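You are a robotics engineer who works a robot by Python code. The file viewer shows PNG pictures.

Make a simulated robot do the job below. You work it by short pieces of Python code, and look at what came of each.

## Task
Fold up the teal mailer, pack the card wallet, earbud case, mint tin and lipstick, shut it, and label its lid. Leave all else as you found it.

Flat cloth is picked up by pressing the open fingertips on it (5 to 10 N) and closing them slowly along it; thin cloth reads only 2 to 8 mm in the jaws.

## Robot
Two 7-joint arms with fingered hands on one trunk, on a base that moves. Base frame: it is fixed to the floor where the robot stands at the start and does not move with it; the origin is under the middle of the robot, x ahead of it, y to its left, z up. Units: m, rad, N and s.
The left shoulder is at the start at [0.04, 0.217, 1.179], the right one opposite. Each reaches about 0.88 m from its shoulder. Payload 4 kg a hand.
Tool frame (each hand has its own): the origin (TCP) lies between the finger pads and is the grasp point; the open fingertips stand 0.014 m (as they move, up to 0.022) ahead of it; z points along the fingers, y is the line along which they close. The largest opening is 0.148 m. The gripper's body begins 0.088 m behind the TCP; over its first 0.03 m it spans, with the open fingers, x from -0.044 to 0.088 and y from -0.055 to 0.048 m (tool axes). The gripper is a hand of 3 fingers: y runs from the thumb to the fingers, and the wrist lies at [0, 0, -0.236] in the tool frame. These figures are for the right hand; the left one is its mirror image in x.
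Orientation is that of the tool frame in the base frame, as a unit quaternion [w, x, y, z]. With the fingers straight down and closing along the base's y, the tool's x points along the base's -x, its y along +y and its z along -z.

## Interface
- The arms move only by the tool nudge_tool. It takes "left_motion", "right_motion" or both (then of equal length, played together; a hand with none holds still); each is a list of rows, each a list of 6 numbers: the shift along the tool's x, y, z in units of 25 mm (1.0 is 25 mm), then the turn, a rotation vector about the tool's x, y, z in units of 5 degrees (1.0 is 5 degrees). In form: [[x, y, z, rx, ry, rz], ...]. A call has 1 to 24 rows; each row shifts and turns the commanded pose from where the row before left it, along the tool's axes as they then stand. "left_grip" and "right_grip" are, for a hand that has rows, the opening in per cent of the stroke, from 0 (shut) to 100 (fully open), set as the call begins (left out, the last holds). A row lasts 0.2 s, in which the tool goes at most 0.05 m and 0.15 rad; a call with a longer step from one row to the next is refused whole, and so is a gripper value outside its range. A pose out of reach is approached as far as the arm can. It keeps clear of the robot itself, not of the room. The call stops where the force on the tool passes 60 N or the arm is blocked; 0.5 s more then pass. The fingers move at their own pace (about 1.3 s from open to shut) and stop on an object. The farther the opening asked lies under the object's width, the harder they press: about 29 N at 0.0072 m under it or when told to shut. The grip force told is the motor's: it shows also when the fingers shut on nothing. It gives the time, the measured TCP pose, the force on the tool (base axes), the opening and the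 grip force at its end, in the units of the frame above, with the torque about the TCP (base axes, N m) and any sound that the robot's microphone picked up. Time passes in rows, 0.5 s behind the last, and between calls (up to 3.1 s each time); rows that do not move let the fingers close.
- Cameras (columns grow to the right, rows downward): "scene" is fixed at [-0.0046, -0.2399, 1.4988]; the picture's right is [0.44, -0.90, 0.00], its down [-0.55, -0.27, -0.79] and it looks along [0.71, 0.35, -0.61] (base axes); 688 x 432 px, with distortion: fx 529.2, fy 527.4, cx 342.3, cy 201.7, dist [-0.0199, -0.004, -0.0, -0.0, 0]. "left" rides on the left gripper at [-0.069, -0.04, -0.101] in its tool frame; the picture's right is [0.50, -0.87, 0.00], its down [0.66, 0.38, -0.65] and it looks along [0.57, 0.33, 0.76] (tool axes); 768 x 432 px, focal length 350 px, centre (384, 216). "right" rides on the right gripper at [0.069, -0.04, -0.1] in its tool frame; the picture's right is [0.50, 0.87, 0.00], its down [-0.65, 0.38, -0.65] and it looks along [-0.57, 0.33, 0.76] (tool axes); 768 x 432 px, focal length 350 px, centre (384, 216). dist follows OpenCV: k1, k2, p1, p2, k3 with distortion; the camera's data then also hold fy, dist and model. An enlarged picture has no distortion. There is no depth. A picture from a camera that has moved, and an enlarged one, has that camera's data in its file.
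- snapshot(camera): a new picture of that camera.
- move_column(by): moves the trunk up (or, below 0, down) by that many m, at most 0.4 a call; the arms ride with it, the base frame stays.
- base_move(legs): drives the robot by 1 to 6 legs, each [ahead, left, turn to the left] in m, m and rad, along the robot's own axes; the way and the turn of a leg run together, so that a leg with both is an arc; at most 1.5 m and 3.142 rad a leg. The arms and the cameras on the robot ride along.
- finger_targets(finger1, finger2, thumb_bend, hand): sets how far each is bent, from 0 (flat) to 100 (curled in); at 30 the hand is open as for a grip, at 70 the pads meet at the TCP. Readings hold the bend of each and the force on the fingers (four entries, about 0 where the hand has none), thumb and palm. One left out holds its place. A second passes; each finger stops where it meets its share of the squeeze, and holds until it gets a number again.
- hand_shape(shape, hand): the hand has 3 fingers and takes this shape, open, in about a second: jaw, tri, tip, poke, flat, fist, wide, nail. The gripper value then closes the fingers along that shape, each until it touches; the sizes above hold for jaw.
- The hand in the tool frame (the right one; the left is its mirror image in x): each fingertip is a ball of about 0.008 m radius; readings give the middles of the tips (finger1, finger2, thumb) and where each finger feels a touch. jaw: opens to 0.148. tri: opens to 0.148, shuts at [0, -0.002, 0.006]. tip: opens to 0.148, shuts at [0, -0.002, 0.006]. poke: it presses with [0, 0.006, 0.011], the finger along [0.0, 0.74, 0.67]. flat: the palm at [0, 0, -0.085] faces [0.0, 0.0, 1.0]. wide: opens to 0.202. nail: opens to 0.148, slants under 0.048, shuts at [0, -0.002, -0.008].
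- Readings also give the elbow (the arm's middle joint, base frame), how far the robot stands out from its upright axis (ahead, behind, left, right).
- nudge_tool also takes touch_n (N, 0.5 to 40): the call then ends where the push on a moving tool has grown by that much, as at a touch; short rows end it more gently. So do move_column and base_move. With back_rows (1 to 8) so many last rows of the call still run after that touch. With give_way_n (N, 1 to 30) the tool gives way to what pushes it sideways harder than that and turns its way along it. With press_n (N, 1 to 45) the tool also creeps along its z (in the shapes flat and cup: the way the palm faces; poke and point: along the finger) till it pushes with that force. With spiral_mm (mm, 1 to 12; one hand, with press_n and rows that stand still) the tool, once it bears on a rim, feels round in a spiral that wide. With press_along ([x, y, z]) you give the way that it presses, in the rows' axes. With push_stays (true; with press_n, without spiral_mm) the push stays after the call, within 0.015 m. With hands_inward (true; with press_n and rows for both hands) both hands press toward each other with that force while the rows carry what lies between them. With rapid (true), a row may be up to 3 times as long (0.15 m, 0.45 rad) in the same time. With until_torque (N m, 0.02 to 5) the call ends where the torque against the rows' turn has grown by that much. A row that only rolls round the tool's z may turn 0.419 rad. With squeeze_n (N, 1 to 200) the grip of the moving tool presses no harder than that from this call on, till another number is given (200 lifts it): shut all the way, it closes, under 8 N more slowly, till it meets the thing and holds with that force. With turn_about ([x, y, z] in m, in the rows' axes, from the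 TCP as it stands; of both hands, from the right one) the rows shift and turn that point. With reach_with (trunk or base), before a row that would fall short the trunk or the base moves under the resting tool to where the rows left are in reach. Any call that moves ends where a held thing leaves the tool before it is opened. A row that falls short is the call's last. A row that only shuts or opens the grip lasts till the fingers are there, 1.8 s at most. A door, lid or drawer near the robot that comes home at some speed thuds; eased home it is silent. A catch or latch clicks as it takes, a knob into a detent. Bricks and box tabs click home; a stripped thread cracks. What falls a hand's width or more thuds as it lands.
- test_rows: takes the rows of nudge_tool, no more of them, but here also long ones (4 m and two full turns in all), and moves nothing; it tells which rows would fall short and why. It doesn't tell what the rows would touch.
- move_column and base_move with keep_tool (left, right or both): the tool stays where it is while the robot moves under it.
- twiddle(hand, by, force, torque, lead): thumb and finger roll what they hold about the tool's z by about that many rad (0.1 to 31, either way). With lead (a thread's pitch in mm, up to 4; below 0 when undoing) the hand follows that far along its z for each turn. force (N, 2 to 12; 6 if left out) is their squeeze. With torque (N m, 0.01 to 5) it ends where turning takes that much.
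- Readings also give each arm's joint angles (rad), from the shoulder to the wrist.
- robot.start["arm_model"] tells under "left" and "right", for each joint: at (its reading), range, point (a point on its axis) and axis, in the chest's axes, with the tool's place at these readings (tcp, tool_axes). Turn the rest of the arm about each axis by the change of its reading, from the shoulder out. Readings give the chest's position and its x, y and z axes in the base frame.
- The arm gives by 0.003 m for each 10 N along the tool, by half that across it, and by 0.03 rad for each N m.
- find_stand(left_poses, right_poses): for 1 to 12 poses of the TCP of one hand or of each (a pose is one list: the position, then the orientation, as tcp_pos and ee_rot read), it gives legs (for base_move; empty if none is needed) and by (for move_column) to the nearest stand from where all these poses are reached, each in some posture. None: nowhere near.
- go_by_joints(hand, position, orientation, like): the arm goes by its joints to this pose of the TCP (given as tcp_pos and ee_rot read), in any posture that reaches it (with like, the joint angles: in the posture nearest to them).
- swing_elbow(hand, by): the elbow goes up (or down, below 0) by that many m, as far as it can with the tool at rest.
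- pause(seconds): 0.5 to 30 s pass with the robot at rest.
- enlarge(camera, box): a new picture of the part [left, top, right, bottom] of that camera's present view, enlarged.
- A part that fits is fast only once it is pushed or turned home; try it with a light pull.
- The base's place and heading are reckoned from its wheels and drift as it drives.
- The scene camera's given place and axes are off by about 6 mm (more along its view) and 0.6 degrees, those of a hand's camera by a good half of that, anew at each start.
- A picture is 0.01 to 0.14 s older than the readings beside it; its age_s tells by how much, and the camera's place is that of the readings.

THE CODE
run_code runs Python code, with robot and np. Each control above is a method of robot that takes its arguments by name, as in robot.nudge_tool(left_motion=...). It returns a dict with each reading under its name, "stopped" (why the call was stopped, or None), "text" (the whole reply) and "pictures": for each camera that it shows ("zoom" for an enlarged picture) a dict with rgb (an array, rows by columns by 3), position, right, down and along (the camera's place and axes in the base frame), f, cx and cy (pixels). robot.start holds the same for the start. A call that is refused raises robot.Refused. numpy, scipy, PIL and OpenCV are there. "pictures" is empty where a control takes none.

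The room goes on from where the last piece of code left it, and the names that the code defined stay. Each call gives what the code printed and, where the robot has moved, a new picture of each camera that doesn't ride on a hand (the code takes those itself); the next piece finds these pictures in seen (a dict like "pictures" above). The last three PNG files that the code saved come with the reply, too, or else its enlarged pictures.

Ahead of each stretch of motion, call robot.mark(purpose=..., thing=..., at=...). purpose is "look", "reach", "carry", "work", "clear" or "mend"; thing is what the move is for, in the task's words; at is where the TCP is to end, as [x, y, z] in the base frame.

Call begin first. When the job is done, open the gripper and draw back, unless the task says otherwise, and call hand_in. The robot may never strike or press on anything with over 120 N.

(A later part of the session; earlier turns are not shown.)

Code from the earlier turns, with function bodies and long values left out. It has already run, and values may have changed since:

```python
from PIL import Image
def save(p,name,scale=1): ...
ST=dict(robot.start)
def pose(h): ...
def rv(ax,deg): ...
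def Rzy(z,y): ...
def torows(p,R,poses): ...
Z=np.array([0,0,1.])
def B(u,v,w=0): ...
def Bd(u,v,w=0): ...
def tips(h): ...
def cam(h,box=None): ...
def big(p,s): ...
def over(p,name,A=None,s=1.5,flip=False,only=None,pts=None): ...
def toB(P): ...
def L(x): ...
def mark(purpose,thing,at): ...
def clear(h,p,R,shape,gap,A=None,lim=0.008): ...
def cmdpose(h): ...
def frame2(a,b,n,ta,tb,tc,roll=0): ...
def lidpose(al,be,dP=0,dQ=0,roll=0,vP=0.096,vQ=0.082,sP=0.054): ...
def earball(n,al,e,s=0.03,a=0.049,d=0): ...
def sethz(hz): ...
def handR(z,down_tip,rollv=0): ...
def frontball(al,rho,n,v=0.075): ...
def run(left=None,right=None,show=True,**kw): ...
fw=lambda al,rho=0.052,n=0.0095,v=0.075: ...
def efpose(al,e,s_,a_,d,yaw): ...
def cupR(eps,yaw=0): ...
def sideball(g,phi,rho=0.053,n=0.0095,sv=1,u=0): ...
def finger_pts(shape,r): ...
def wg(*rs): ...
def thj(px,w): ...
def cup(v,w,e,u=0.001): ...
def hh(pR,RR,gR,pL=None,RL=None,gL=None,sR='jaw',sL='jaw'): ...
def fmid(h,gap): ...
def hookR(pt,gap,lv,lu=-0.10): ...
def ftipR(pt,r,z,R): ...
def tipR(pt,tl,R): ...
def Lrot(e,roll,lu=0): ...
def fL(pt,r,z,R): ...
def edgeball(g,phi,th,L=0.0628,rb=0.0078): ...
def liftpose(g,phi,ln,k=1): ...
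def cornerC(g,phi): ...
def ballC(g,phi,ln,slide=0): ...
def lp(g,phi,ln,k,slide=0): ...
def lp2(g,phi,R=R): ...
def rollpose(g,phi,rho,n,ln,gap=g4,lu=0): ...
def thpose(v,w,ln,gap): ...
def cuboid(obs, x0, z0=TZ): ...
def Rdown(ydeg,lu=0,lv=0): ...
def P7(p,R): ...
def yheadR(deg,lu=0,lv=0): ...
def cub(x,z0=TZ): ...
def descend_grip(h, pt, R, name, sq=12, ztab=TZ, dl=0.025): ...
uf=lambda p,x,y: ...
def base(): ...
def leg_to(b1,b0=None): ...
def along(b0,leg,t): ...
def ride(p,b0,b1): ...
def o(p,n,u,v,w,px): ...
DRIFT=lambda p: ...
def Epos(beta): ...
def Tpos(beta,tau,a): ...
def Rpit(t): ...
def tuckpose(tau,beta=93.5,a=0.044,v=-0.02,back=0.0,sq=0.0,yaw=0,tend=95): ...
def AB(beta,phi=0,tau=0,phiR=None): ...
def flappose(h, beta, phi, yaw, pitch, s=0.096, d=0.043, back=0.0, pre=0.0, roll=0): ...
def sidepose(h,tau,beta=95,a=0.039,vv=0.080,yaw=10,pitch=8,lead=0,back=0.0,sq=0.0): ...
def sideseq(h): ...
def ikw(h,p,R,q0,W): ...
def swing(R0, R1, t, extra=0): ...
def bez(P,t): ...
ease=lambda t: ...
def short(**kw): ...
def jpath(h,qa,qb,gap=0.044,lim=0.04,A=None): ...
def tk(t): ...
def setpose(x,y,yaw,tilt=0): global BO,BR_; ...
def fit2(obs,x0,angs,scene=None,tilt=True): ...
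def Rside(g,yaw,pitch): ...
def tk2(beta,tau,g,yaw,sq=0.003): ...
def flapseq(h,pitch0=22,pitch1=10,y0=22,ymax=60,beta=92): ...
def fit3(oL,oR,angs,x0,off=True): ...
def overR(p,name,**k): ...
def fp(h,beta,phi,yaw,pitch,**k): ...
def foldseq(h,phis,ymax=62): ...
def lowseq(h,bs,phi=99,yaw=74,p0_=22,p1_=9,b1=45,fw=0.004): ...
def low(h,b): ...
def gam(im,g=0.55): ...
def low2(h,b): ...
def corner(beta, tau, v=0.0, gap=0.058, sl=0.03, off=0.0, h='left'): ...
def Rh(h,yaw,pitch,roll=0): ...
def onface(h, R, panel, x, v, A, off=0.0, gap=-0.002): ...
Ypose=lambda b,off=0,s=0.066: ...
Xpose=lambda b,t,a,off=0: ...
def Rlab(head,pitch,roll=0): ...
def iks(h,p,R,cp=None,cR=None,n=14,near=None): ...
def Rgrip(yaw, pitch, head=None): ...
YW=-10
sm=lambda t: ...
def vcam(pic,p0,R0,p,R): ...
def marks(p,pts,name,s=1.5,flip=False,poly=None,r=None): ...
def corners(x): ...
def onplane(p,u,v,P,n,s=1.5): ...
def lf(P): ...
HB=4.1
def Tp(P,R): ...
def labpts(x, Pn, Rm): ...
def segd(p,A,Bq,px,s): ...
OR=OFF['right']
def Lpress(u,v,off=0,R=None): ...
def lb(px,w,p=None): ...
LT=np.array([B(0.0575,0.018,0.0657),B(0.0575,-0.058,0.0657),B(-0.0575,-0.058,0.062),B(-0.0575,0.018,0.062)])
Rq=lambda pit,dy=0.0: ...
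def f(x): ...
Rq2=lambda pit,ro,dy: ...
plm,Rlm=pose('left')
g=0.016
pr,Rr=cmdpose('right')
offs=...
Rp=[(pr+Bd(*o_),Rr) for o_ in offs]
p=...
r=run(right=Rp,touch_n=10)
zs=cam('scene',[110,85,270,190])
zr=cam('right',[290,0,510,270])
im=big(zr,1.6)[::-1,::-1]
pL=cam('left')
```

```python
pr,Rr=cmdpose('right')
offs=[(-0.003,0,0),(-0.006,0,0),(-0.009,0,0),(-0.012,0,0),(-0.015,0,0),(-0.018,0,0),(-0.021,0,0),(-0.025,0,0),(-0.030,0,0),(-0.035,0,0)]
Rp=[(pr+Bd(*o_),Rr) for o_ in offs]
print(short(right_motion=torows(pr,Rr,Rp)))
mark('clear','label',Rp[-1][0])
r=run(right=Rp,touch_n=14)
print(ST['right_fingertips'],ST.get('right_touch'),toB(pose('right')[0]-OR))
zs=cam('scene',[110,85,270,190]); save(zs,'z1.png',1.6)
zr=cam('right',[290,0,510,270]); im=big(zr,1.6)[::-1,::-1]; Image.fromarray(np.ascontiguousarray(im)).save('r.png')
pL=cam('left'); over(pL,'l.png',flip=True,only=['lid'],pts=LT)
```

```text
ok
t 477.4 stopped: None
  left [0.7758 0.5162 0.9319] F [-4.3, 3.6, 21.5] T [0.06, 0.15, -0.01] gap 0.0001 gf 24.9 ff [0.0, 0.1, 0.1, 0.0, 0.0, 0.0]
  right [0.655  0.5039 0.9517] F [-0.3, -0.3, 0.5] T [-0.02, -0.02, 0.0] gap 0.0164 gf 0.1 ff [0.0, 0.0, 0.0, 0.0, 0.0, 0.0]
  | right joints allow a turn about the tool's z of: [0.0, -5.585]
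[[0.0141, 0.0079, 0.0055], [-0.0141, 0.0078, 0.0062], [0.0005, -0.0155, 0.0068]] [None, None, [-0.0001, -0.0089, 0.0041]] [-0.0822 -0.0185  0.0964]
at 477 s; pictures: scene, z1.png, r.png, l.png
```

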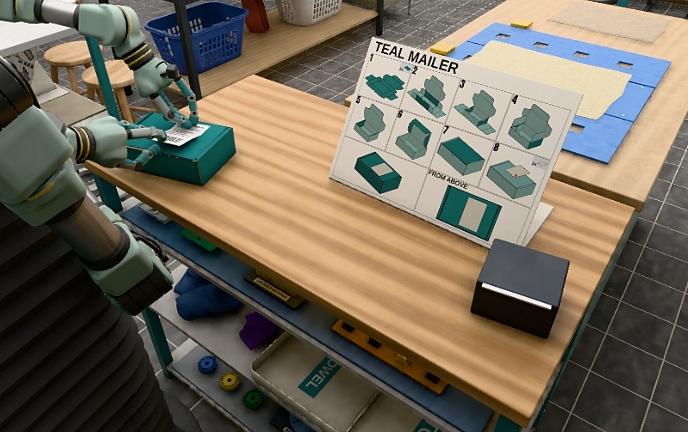

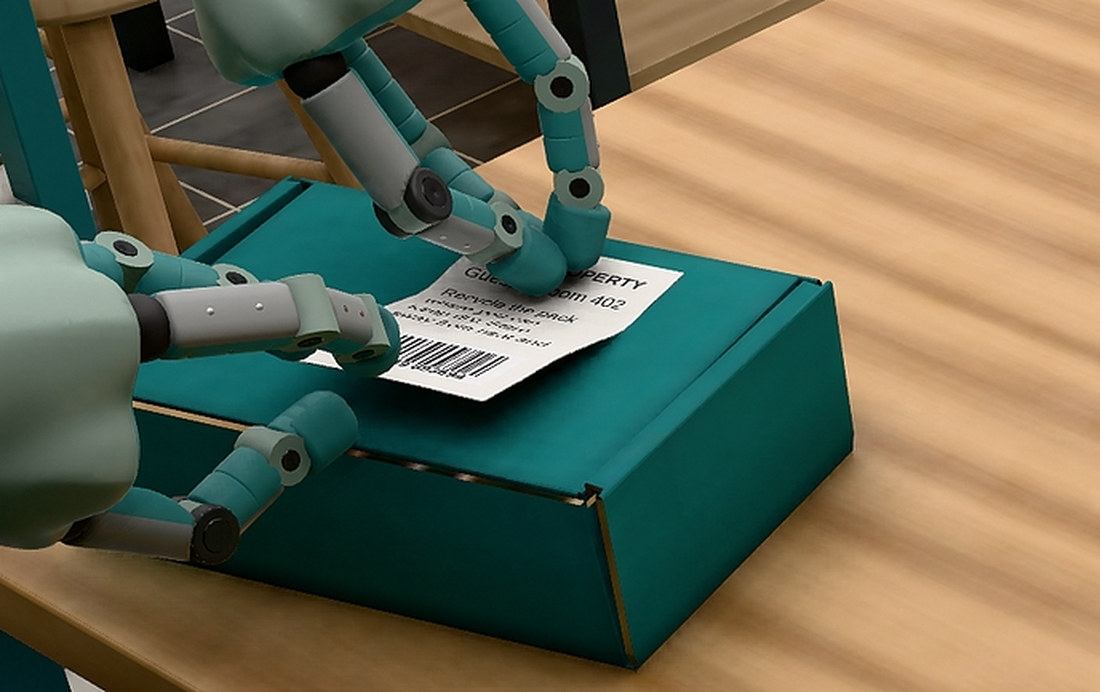

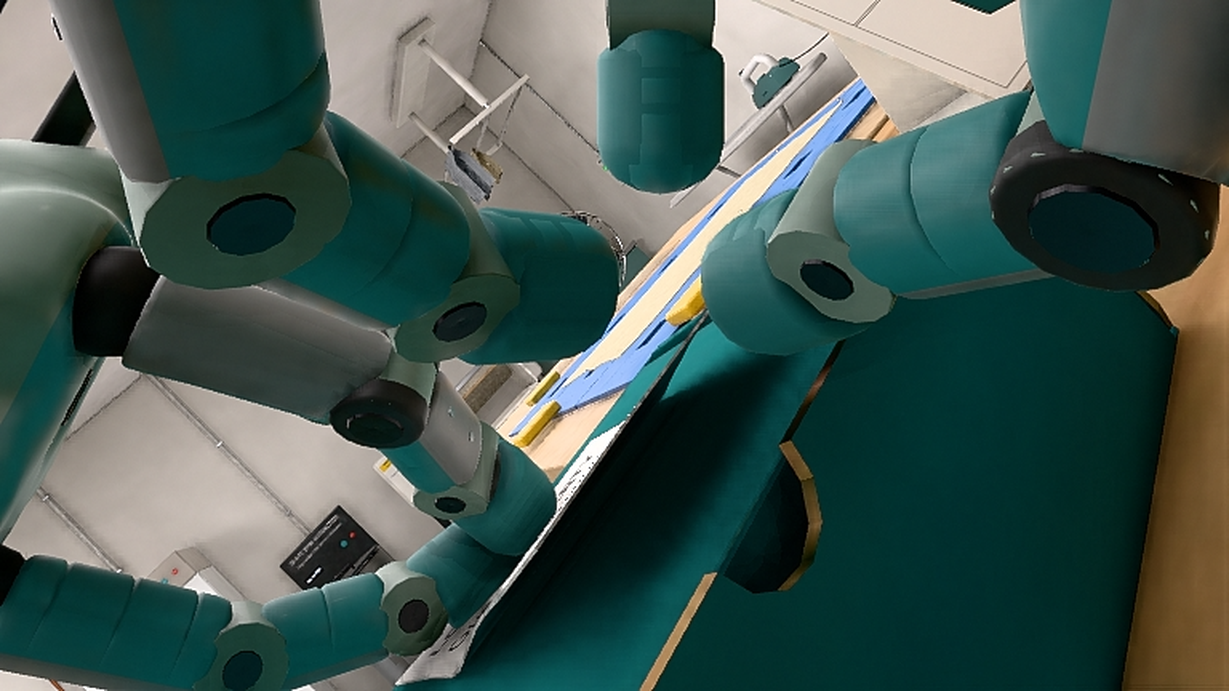

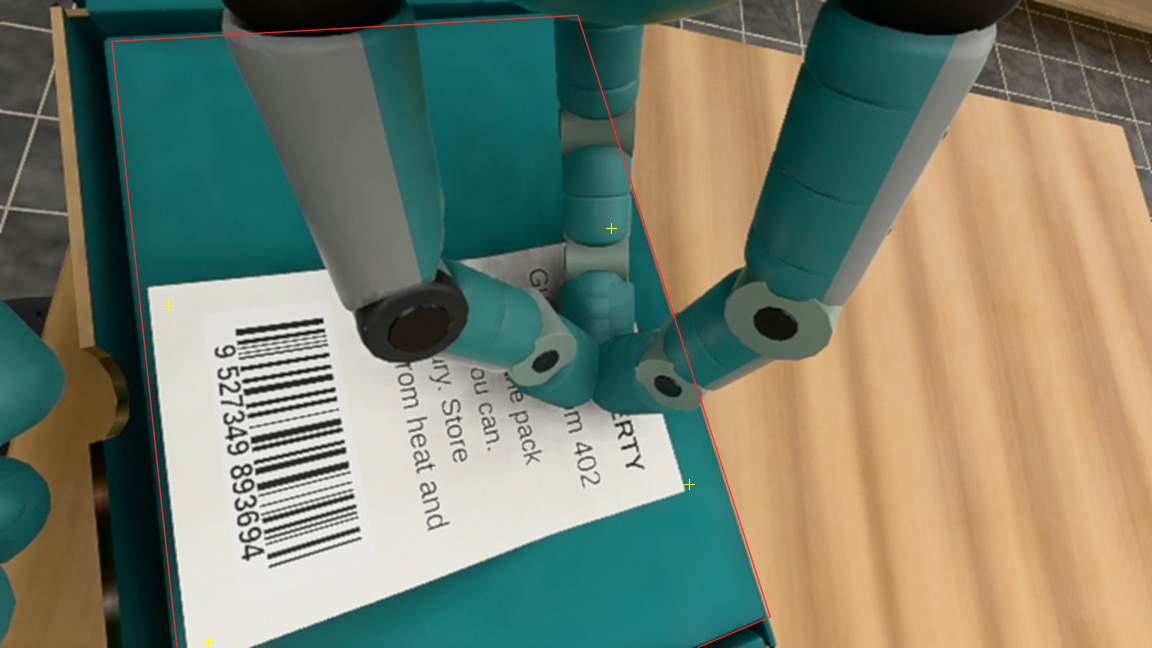

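```python
pl,Rl=cmdpose('left'); plm,Rlm=pose('left'); pr,Rr=cmdpose('right'); print(toB(pl),toB(plm))
nl=Bd(-np.sin(np.radians(2.2)),0,np.cos(np.radians(2.2)))
RV=Rzy(-nl,Bd(1,0,0))
def lidw(u): return 0.0655-(0.07-u)*np.tan(np.radians(2.2))
def Vp(u,h): return B(u,-0.0205,lidw(u)+0.0145+h)   # h: tips over the lid
A1=plm+Bd(-0.006,-0.001,0.024)
L1=[(bez([pl,pl+Bd(0,0,0.018),A1],t),swing(Rl,RV,0.5*max(0,t-0.2)/0.8)) for t in np.linspace(0,1,6)[1:]]
L2=[(bez([A1,A1+Bd(-0.004,0,0.003),Vp(0.026,0.018),Vp(0.026,0.006)],t),swing(Rl,RV,0.5+0.5*min(1,t*1.6))) for t in np.linspace(0,1,7)[1:]]
Pb=[pr,pr+Bd(-0.025,-0.05,0.01),pr+Bd(-0.035,-0.16,0.04),pr+Bd(-0.045,-0.27,0.075)]
Rend=rv(Z,8)@Rr
RR=[(bez(Pb,t),swing(Rr,Rend,t)) for t in(0.06,0.16,0.29,0.41,0.5,0.6,0.72,0.83,0.92,0.975,1.0)]
print(short(left_motion=torows(pl,Rl,L1+L2+[(Vp(-0.014,0),RV),(Vp(-0.057,0),RV)]),right_motion=torows(pr,Rr,RR+RR[-1:]*2)))
for k,((p,R),(p2,R2)) in enumerate(zip(RR,L1+L2)):
    gR=0.016 if k<5 else min(0.148,0.016+0.03*(k-4)); gL=0 if k<5 else 0.045
    print(toB(p-OR).round(3),toB(p2).round(3),clear('right',p-OR,R,'jaw',gR,lim=0.015),clear('left',p2,R2,'jaw',gL,lim=0.012),hh(p-OR,R,gR,p2,R2,gL))
print(clear('left',Vp(-0.057,-0.002),RV,'jaw',0.045,lim=0.012))
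```

```text
[ 0.0387 -0.0177  0.065 ] [ 0.0367 -0.0181  0.0774]
right hand would fall short: row 5, 6, 7, 8, 9, 10, 11 (row 5: joint 4 at its end (1 is at the shoulder); short by 0.016 m and 0.0
[-0.086 -0.028  0.099] [ 0.038 -0.018  0.072] [] ['lid/f2.tip0 -8'] L.th.prox0/R.f1.tip0 50
[-0.093 -0.047  0.103] [ 0.037 -0.018  0.08 ] [] ['lid/f2.tip0 -2'] L.th.prox0/R.f1.tip0 60
[-0.1   -0.076  0.11 ] [ 0.036 -0.018  0.087] [] ['lid/f2.tip0 6'] L.th.prox0/R.f1.tip0 78
[-0.106 -0.106  0.118] [ 0.034 -0.019  0.094] [] [] L.th.prox0/R.f1.tip 99
[-0.11  -0.131  0.125] [ 0.031 -0.019  0.101] [] [] L.cam/R.f1.mid 105
[-0.114 -0.16   0.133] [ 0.029 -0.019  0.102] [] [] L.cam/R.f1.tip 99
[-0.118 -0.197  0.144] [ 0.028 -0.019  0.101] [] [] L.cam/R.f1.tip0 96
[-0.122 -0.233  0.155] [ 0.027 -0.02   0.098] [] [] L.cam/R.f1.tip0 96
[-0.124 -0.262  0.164] [ 0.026 -0.02   0.095] [] [] L.cam/R.f1.tip0 99
[-0.126 -0.28   0.169] [ 0.026 -0.02   0.09 ] [] ['lid/th.tip0 11'] L.cam/R.f1.tip0 108
[-0.127 -0.288  0.172] [ 0.026 -0.021  0.084] [] ['lid/th.tip0 6'] L.cam/R.f1.tip0 115
['front/th.tip0 4', 'lid/f1.tip0 -2']
at 477 s; pictures: scene
```

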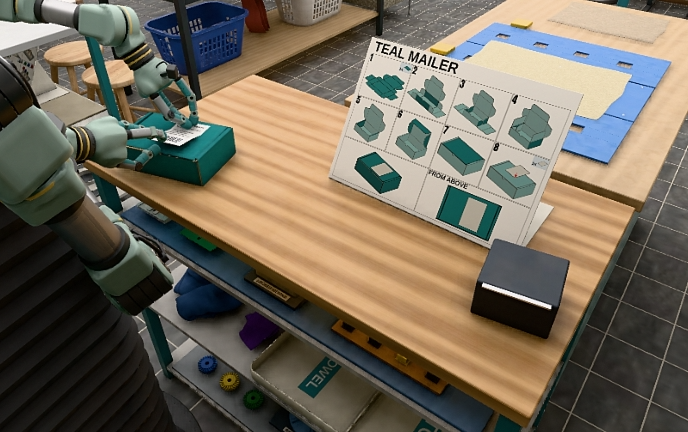

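```python
Pb=[pr,pr+Bd(-0.018,-0.05,0.004),pr+Bd(-0.005,-0.16,0.012),pr+Bd(0.015,-0.27,0.025)]
Rend=rv(Z,6)@Rgrip(YW,18,HB)
tsR=(0.05,0.13,0.24,0.35,0.45,0.53,0.62,0.73,0.84,0.92,0.975,1.0)
RR=[(bez(Pb,t),swing(Rr,Rend,t)) for t in tsR]
L1=[(pl+Bd(0,0,0.008),Rl),(pl+Bd(0,0,0.017),Rl)]+[(bez([pl+Bd(0,0,0.017),pl+Bd(0,0,0.03),A1],t),swing(Rl,RV,0.5*t)) for t in(0.25,0.5,0.75,1)]
print(short(left_motion=torows(pl,Rl,L1+L2+[(Vp(-0.014,0),RV),(Vp(-0.057,0),RV)]),right_motion=torows(pr,Rr,RR+RR[-1:]*2)))
for k,((p,R),(p2,R2)) in enumerate(zip(RR,L1+L2)):
    gR=0.016 if k<6 else min(0.148,0.016+0.03*(k-5)); gL=0 if k<6 else 0.045
    print(toB(p-OR).round(3),toB(p2).round(3),clear('right',p-OR,R,'jaw',gR,lim=0.02),clear('left',p2,R2,'jaw',gL,lim=0.012),hh(p-OR,R,gR,p2,R2,gL))
```

```text
ok
[-0.084 -0.026  0.098] [ 0.039 -0.018  0.073] ['front/th.tip0 13'] ['lid/f2.tip0 -8'] L.th.prox0/R.f1.tip0 49
[-0.087 -0.041  0.099] [ 0.039 -0.018  0.082] ['front/th.tip0 15'] ['lid/f2.tip0 0'] L.th.prox0/R.f1.tip0 56
[-0.09  -0.064  0.101] [ 0.038 -0.018  0.088] ['front/th.tip0 18'] ['lid/f2.tip0 7'] L.th.prox0/R.f1.tip0 68
[-0.09  -0.09   0.103] [ 0.037 -0.018  0.093] ['front/th.tip0 20'] [] L.th.prox0/R.f1.tip 82
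[-0.089 -0.117  0.105] [ 0.034 -0.018  0.098] [] [] L.th.prox0/R.f1.mid 96
[-0.088 -0.14   0.107] [ 0.031 -0.019  0.101] [] [] L.cam/R.f1.prox0 101
[-0.085 -0.166  0.109] [ 0.029 -0.019  0.102] [] [] L.cam/R.f1.mid 95
[-0.081 -0.2    0.113] [ 0.028 -0.019  0.101] [] [] L.cam/R.f1.mid 93
[-0.076 -0.236  0.116] [ 0.027 -0.02   0.098] [] [] L.cam/R.f1.tip 92
[-0.071 -0.262  0.119] [ 0.026 -0.02   0.095] [] [] L.cam/R.f1.tip0 88
[-0.068 -0.28   0.121] [ 0.026 -0.02   0.09 ] [] ['lid/th.tip0 11'] L.cam/R.f1.tip0 95
[-0.067 -0.288  0.122] [ 0.026 -0.021  0.084] [] ['lid/th.tip0 6'] L.cam/R.f1.tip0 100
at 477 s; pictures: scene
```

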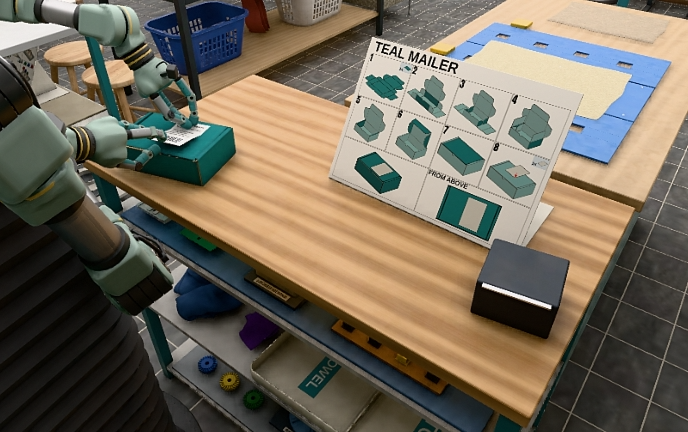

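```python
mark('reach','label',A1)
r=run(left=L1,right=RR[:6])
print(toB(pose('left')[0]))
zs=cam('scene',[110,85,270,190]); save(zs,'z1.png',1.6)
pL=cam('left'); over(pL,'l.png',flip=True,only=['lid'],pts=LT)
```

```text
t 480.0 stopped: None
  left [0.7694 0.5138 0.9582] F [0.1, -0.4, 0.1] T [0.01, 0.0, 0.0] gap 0.0001 gf 25.1 ff [0.0, 0.1, 0.1, 0.0, 0.0, 0.0]
  right [0.6585 0.383  0.9619] F [-0.3, 0.2, 0.2] T [0.02, 0.01, 0.0] gap 0.0164 gf 0.0 ff [0.0, 0.0, 0.0, 0.1, 0.0, 0.0]
  | left joints allow a turn about the tool's z of: [5.061, -1.571]
  | right joints allow a turn about the tool's z of: [2.269, -6.283]
[ 0.0302 -0.02    0.1037]
at 480 s; pictures: scene, z1.png, l.png
```

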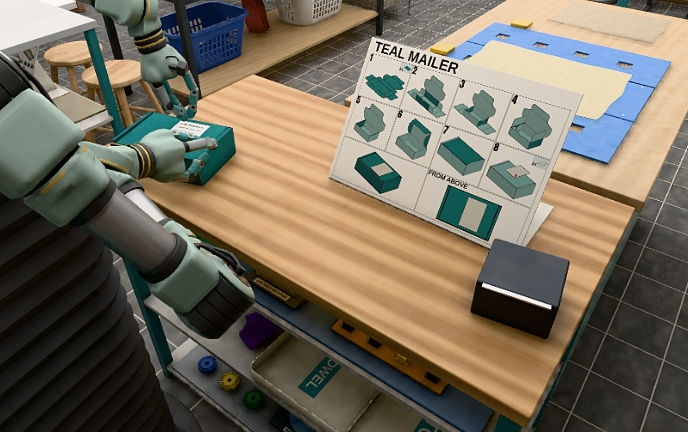

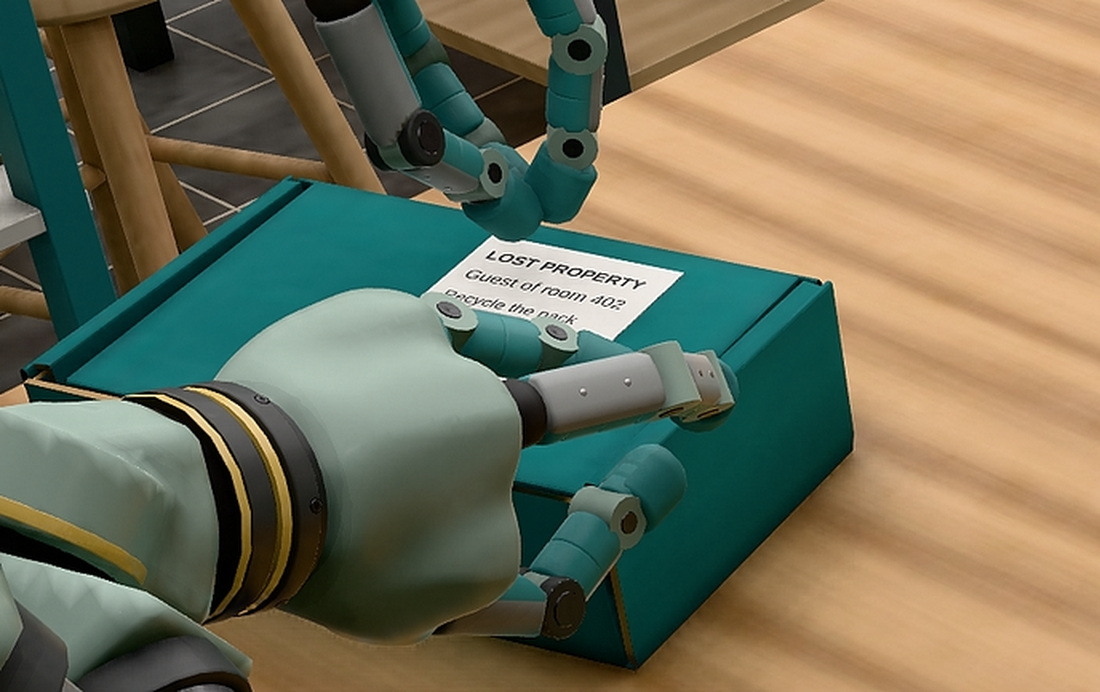

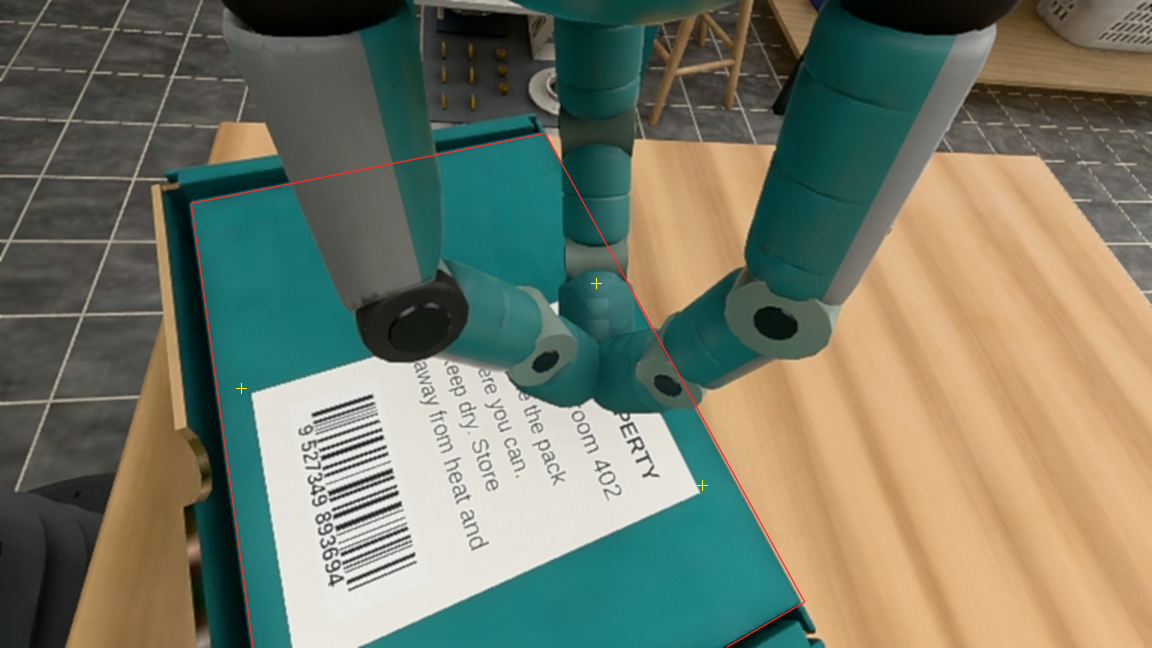

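```python
mark('reach','label',L2[-1][0])
r=run(left=L2,right=RR[6:],left_grip=22.5,right_grip=100)
print(toB(pose('left')[0]),toB(tips('left')).round(4),ST['left_fingertips'])
pL=cam('left'); over(pL,'l.png',flip=True,only=['lid'],pts=LT)
zs=cam('scene',[110,85,270,190]); save(zs,'z1.png',1.6)
```

```text
t 482.6 stopped: None
  left [0.7645 0.513  0.938 ] F [-0.1, 0.5, -0.1] T [-0.02, 0.0, 0.04] gap 0.0459 gf 0.1 ff [0.1, 0.1, 0.1, 0.0, 0.0, 0.0]
  right [0.6887 0.2356 0.9775] F [-0.2, -0.4, -0.6] T [0.0, -0.01, 0.01] gap 0.1476 gf 0.1 ff [0.0, 0.0, 0.1, 0.0, 0.1, 0.1]
  | left joints allow a turn about the tool's z of: [5.061, -1.571]
  | right joints allow a turn about the tool's z of: [2.967, -5.585]
[ 0.0252 -0.0205  0.0835] [[ 0.0402 -0.0476  0.0785]
 [ 0.041   0.0054  0.0778]
 [-0.0055 -0.02    0.0761]] [[-0.0272, 0.0147, 0.0054], [0.0258, 0.0155, 0.0065], [0.0004, -0.031, 0.0062]]
at 483 s; pictures: scene, l.png, z1.png
```

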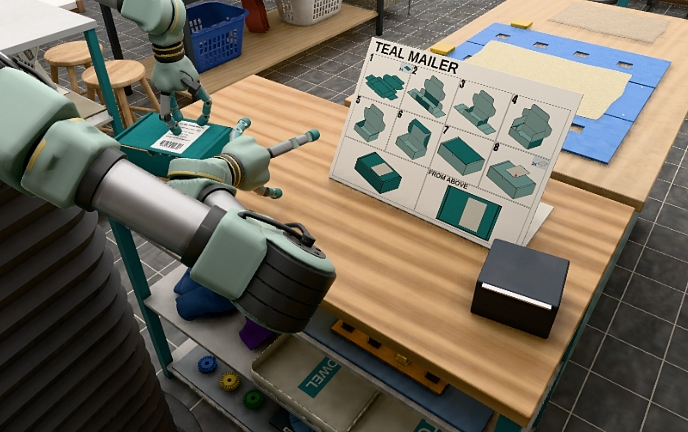

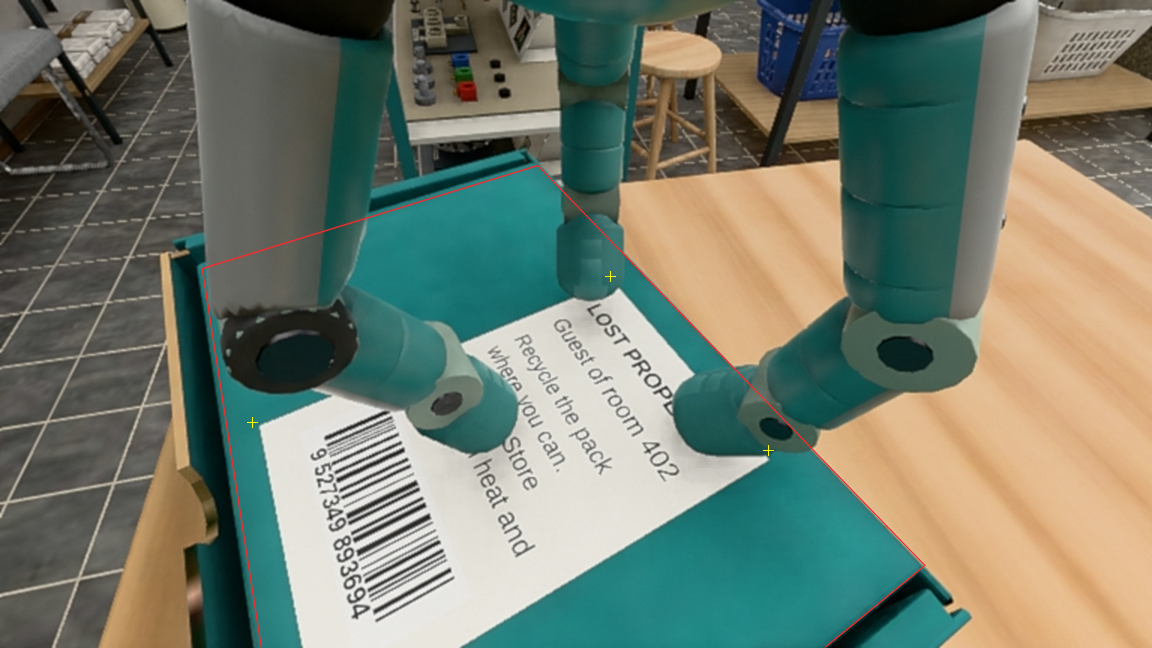

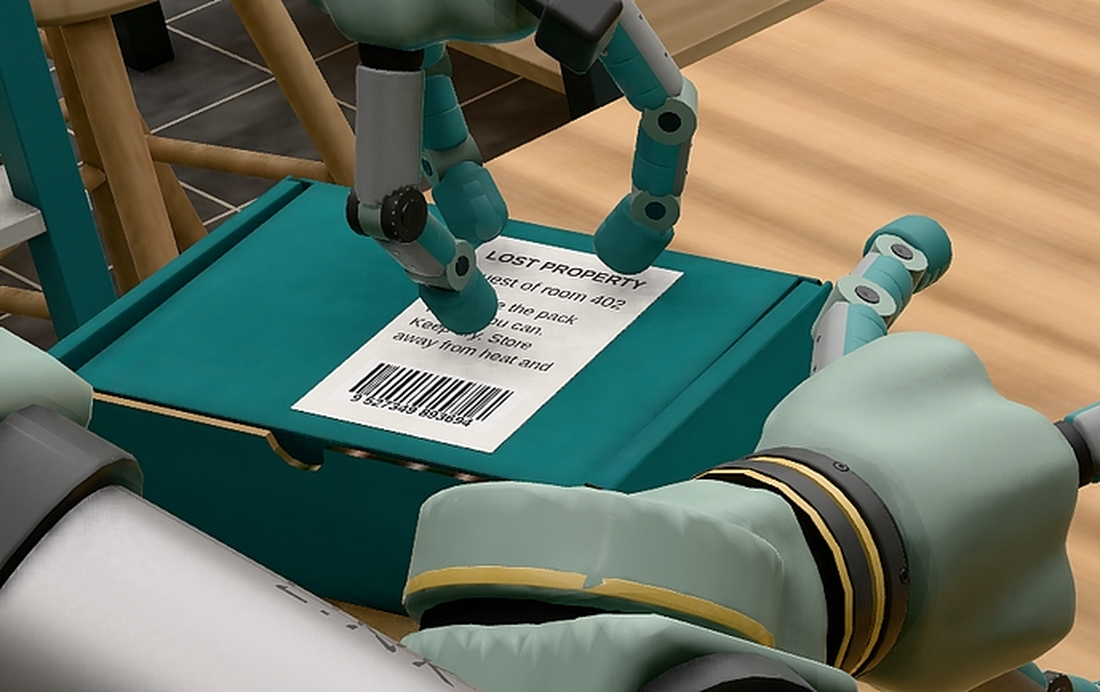

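```python
pl,Rl=cmdpose('left')
Lp=[(pl-nl*0.003,Rl)]+[(pl-nl*0.005,Rl)]*6
mark('work','label',pl-nl*0.007)
r=run(left=Lp,press_n=24)
print(toB(pose('left')[0]),toB(cmdpose('left')[0]),ST['left_fingertips'],r.get('left_mean force'))
pL=cam('left'); over(pL,'l.png',flip=True,only=['lid'],pts=LT)
zs=cam('scene',[110,85,270,190]); save(zs,'z1.png',1.6)
```

```text
t 484.6 stopped: None
  left [0.7684 0.5122 0.9302] F [1.9, 2.0, 26.8] T [0.03, 0.21, -0.06] gap 0.043 gf 0.1 ff [5.9, 6.0, 0.1, 0.0, 13.8, 0.1]
  right [0.6882 0.2351 0.9775] F [0.0, 0.3, -0.4] T [-0.02, 0.0, 0.03] gap 0.1476 gf 0.0 ff [0.0, 0.0, 0.1, 0.1, 0.0, 0.1]
  | left joints allow a turn about the tool's z of: [5.061, -1.571]
[ 0.0291 -0.0215  0.0757] [ 0.0266 -0.02    0.0629] [[-0.0241, 0.0132, 0.0049], [0.0246, 0.0132, 0.0044], [-0.0001, -0.0265, 0.0049]] [-2.42, 1.99, 21.26]
at 485 s; pictures: scene, l.png, z1.png
```

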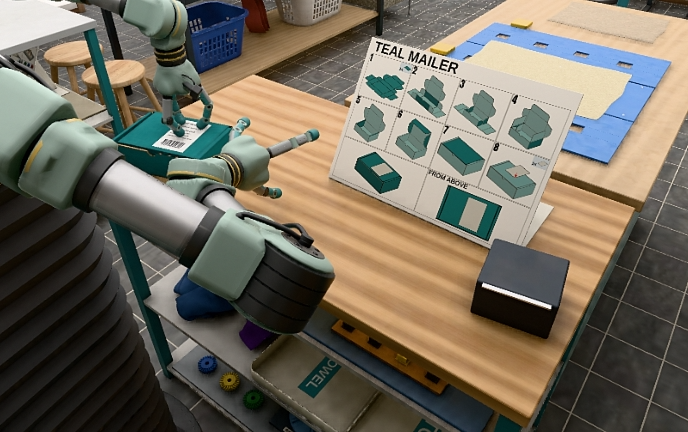

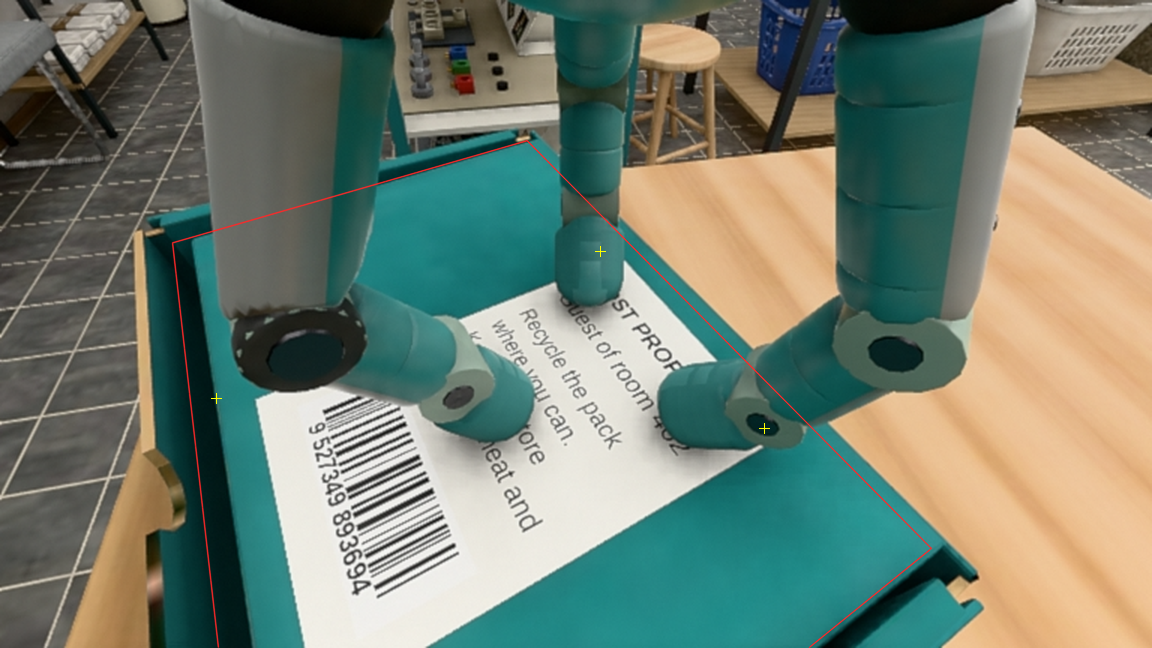

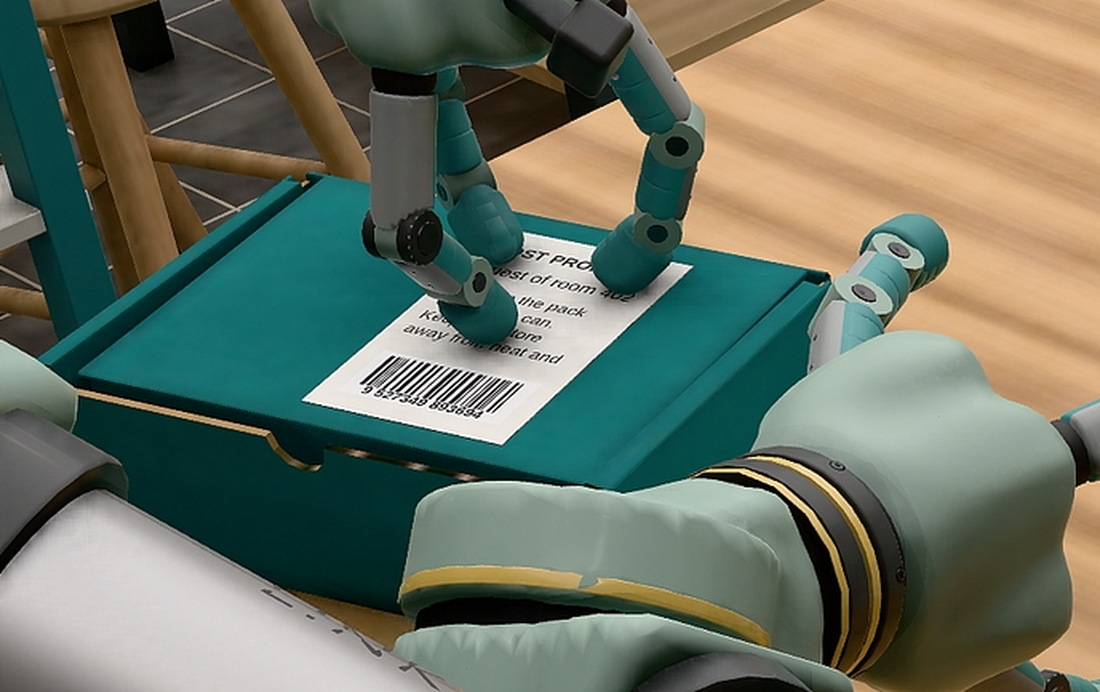

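```python
pl,Rl=cmdpose('left')
Lp=[(pl+Bd(-d,0,0.001),Rl) for d in(0.002,0.004,0.006,0.0075)]
mark('mend','lid of the teal mailer',pose('left')[0]+Bd(-0.0075,0,0))
r=run(left=Lp,touch_n=7)
print(toB(pose('left')[0]),toB(cmdpose('left')[0]),ST['left_fingertips'])
pL=cam('left'); over(pL,'l.png',flip=True,only=['lid'],pts=LT)
zs=cam('scene',[110,85,270,190]); save(zs,'z1.png',1.6)
```

```text
t 486.1 stopped: None
  left [0.7629 0.5102 0.9327] F [6.4, 0.3, 26.1] T [-0.03, 0.1, -0.02] gap 0.0492 gf 0.0 ff [6.7, 6.1, 0.0, 0.0, 12.9, 0.0]
  right [0.6886 0.235  0.9773] F [0.8, 0.4, -0.7] T [0.02, -0.02, 0.02] gap 0.1476 gf 0.0 ff [0.1, 0.0, 0.0, 0.1, 0.0, 0.0]
  | left joints allow a turn about the tool's z of: [5.061, -1.571]
[ 0.0234 -0.0231  0.0782] [ 0.0194 -0.0202  0.0645] [[-0.0291, 0.0187, 0.0056], [0.029, 0.0186, 0.0062], [0.0003, -0.033, 0.0064]]
at 486 s; pictures: scene, l.png, z1.png
```

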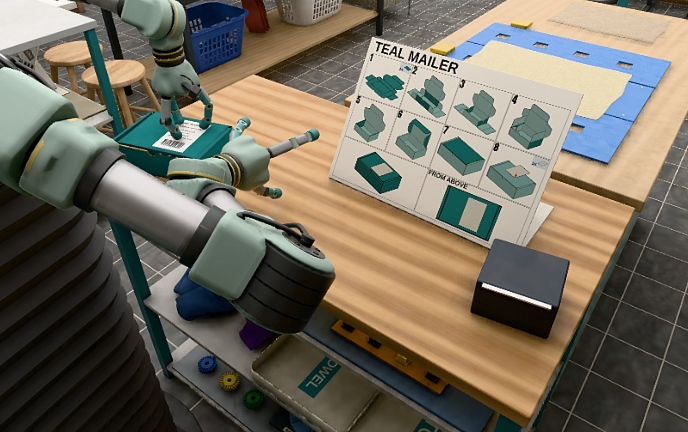

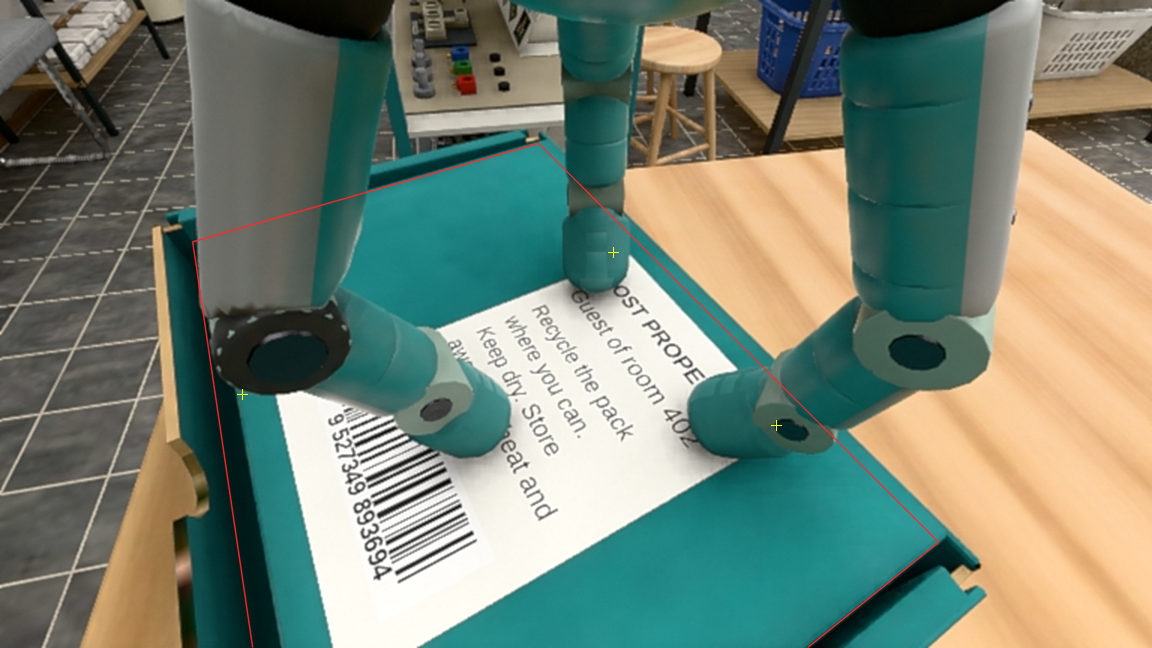

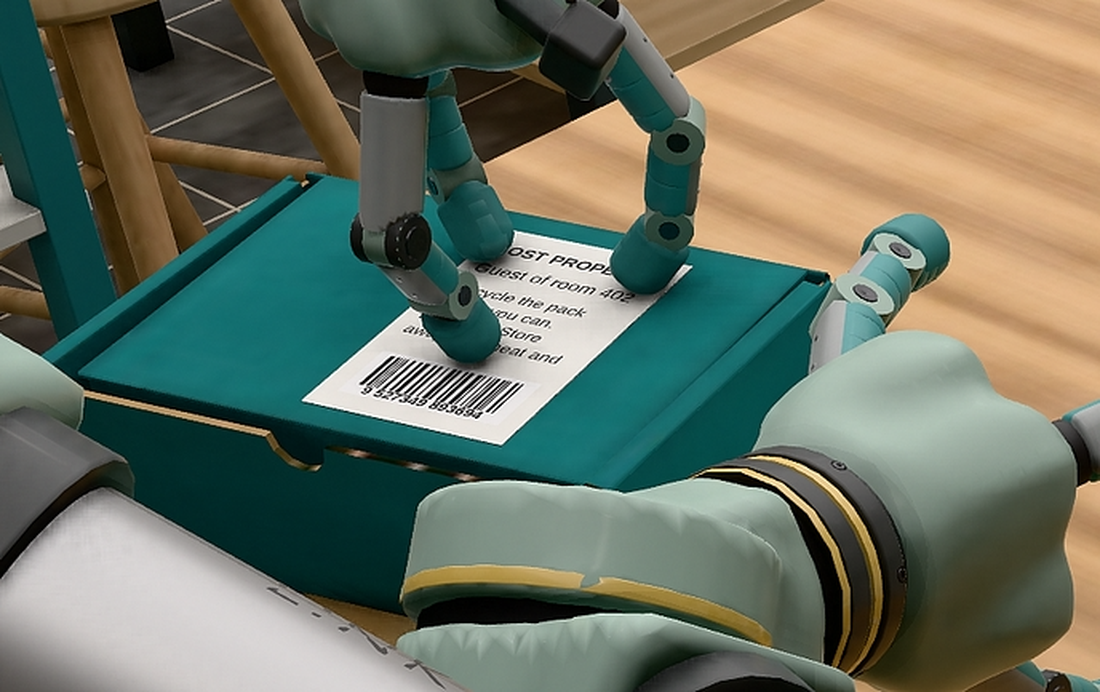

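```python
pl,Rl=cmdpose('left'); plm,_=pose('left')
T2=Vp(-0.009,0.006)
Lp=[(pl+Bd(0.003,0,0.009),Rl),(pl+Bd(0.003,0,0.018),Rl),(pl+Bd(0.0,0,0.025),Rl),(T2+Bd(0.018,0,0.008),Rl),(T2+Bd(0.006,0,0.005),Rl),(T2,Rl)]
print([toB(p).round(3).tolist() for p,R in Lp]); print(short(left_motion=torows(pl,Rl,Lp)))
mark('reach','label',T2)
r=run(left=Lp)
print(toB(pose('left')[0]),toB(tips('left')).round(4))
pL=cam('left'); over(pL,'l.png',flip=True,only=['lid'],pts=LT)
zs=cam('scene',[110,85,270,190]); save(zs,'z1.png',1.6)
```

```text
[[0.022, -0.02, 0.073], [0.022, -0.02, 0.082], [0.019, -0.02, 0.089], [0.009, -0.02, 0.091], [-0.003, -0.02, 0.088], [-0.009, -0.021, 0.083]]
ok
t 488.0 stopped: None
  left [0.7298 0.5099 0.9381] F [-0.2, 0.4, -0.6] T [0.0, 0.03, -0.01] gap 0.046 gf 0.1 ff [0.0, 0.0, 0.1, 0.0, 0.0, 0.0]
  right [0.6882 0.2351 0.9778] F [0.3, 0.1, 0.1] T [0.02, 0.01, -0.02] gap 0.1476 gf 0.0 ff [0.0, 0.0, 0.0, 0.1, 0.1, 0.0]
  | left joints allow a turn about the tool's z of: [5.236, -1.396]
[-0.0096 -0.0211  0.0836] [[ 0.0053 -0.0478  0.0782]
 [ 0.0055  0.0061  0.0779]
 [-0.0395 -0.0213  0.0765]]
at 488 s; pictures: scene, l.png, z1.png
```

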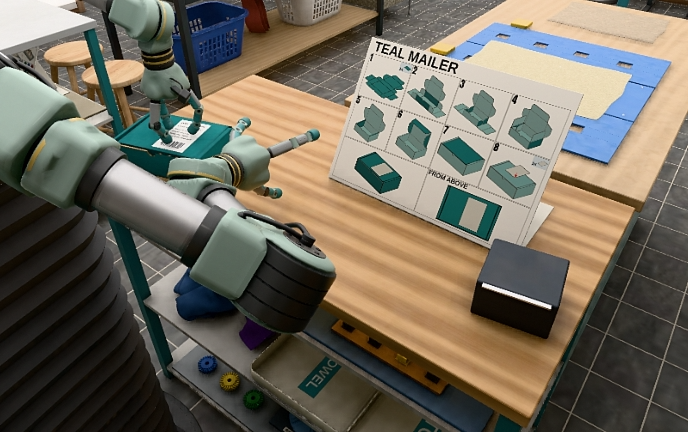

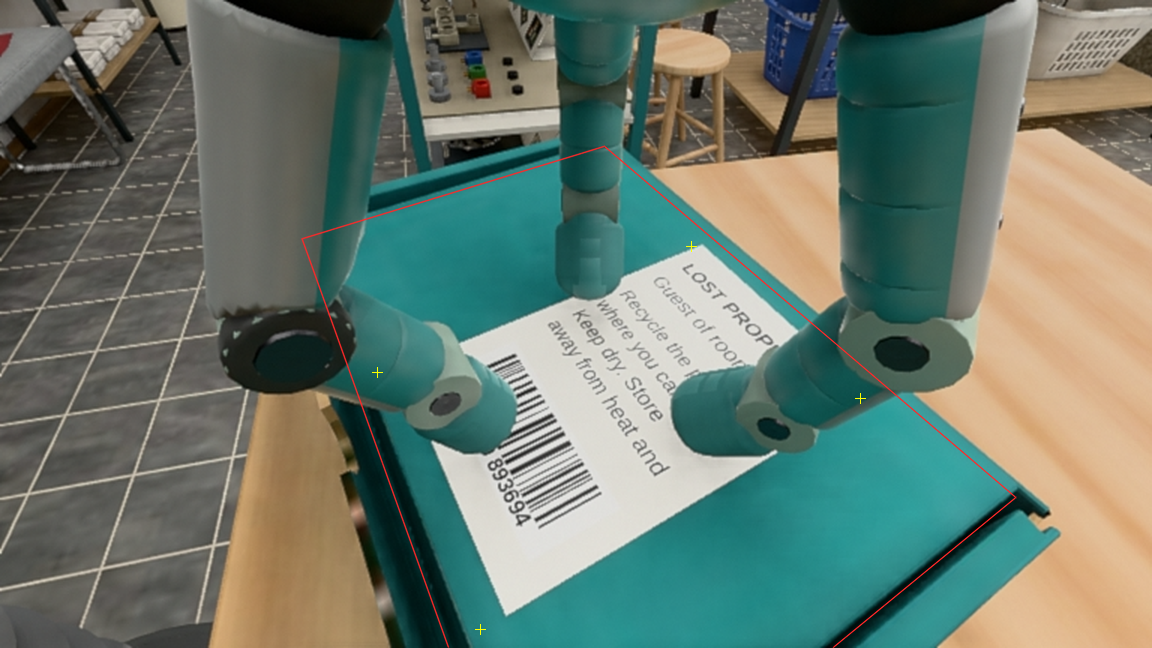

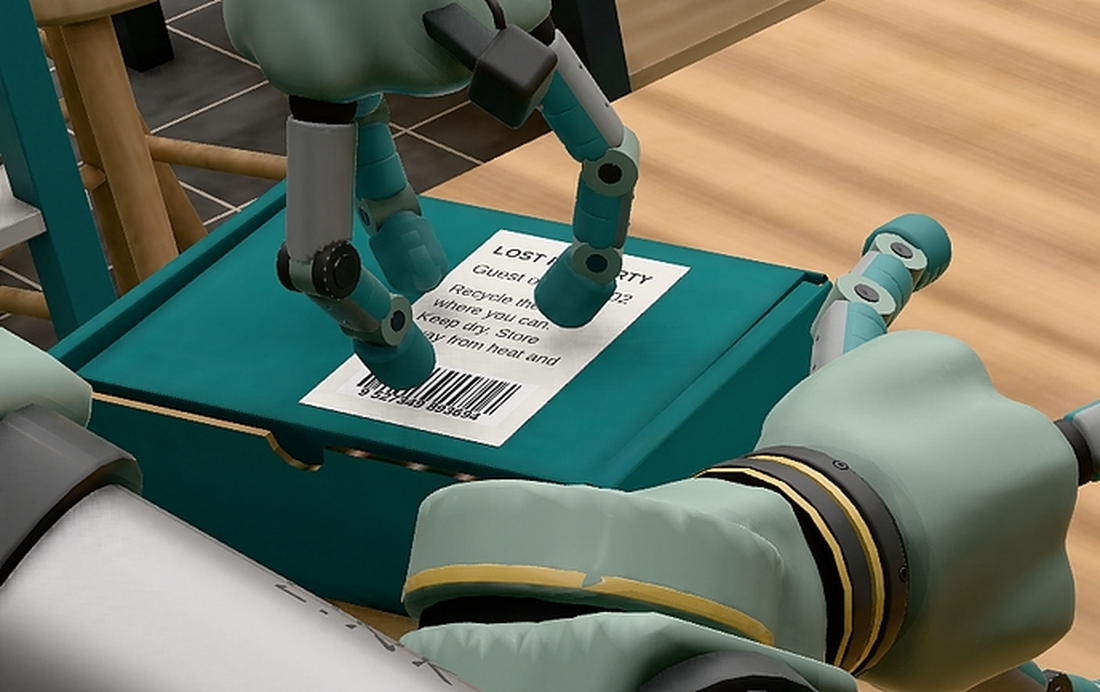

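```python
pl,Rl=cmdpose('left')
Lp=[(pl-nl*0.003,Rl)]+[(pl-nl*0.005,Rl)]*5
mark('work','label',pl-nl*0.008)
r=run(left=Lp,press_n=19)
print(toB(pose('left')[0]),toB(cmdpose('left')[0]),r.get('left_mean force'))
zs=cam('scene',[110,85,270,190]); save(zs,'z0.png',1.6)
pl,Rl=cmdpose('left'); plm,_=pose('left'); wc=toB(plm)[2]; uc=toB(pl)[0]
T3=B(-0.053,-0.0205,wc+0.005)
Lp=[(pl+(B(uc,-0.0205,wc+0.001)-pl)*0.6,Rl),(B(uc,-0.0205,wc+0.005),Rl),(B(uc-0.007,-0.0205,wc+0.012),Rl),(B(-0.031,-0.0205,wc+0.014),Rl),(B(-0.046,-0.0205,wc+0.011),Rl),(T3,Rl)]
print([toB(p).round(3).tolist() for p,R in Lp]); print(short(left_motion=torows(pl,Rl,Lp)))
assert abs(wc-0.076)<0.004
mark('reach','label',T3)
r=run(left=Lp)
print(toB(pose('left')[0]),toB(tips('left')).round(4))
pL=cam('left'); over(pL,'l.png',flip=True,only=['lid','front'],pts=LT)
zs=cam('scene',[110,85,270,190]); save(zs,'z1.png',1.6)
```

```text
t 489.8 stopped: None
  left [0.7317 0.5091 0.9298] F [-2.3, 2.4, 20.8] T [0.11, 0.22, 0.08] gap 0.0459 gf 0.2 ff [3.0, 7.8, 0.0, 0.1, 10.1, 0.0]
  right [0.6881 0.2364 0.9774] F [0.1, -0.4, 0.6] T [0.03, -0.03, 0.03] gap 0.1476 gf 0.0 ff [0.1, 0.1, 0.0, 0.0, 0.1, 0.0]
  | left joints allow a turn about the tool's z of: [5.236, -1.396]
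[-0.0078 -0.022   0.0753] [-0.0083 -0.0201  0.0673] [-1.82, 2.57, 21.34]
[[-0.008, -0.02, 0.073], [-0.008, -0.02, 0.08], [-0.015, -0.021, 0.087], [-0.031, -0.02, 0.089], [-0.046, -0.02, 0.086], [-0.053, -0.021, 0.08]]
ok
t 491.6 stopped: None
  left [0.6862 0.5075 0.9341] F [0.2, -0.1, 0.2] T [-0.01, 0.03, 0.04] gap 0.0463 gf 0.0 ff [0.0, 0.1, 0.1, 0.0, 0.1, 0.0]
  right [0.6894 0.2358 0.9778] F [-0.3, 0.2, 0.2] T [0.03, 0.03, -0.01] gap 0.1476 gf 0.0 ff [0.0, 0.0, 0.0, 0.0, 0.1, 0.0]
  | left joints allow a turn about the tool's z of: [5.411, -1.222]
[-0.0533 -0.0203  0.0796] [[-0.0382 -0.0474  0.0744]
 [-0.0377  0.0056  0.0748]
 [-0.0843 -0.0208  0.0728]]
at 492 s; pictures: scene, z0.png, l.png, z1.png
```

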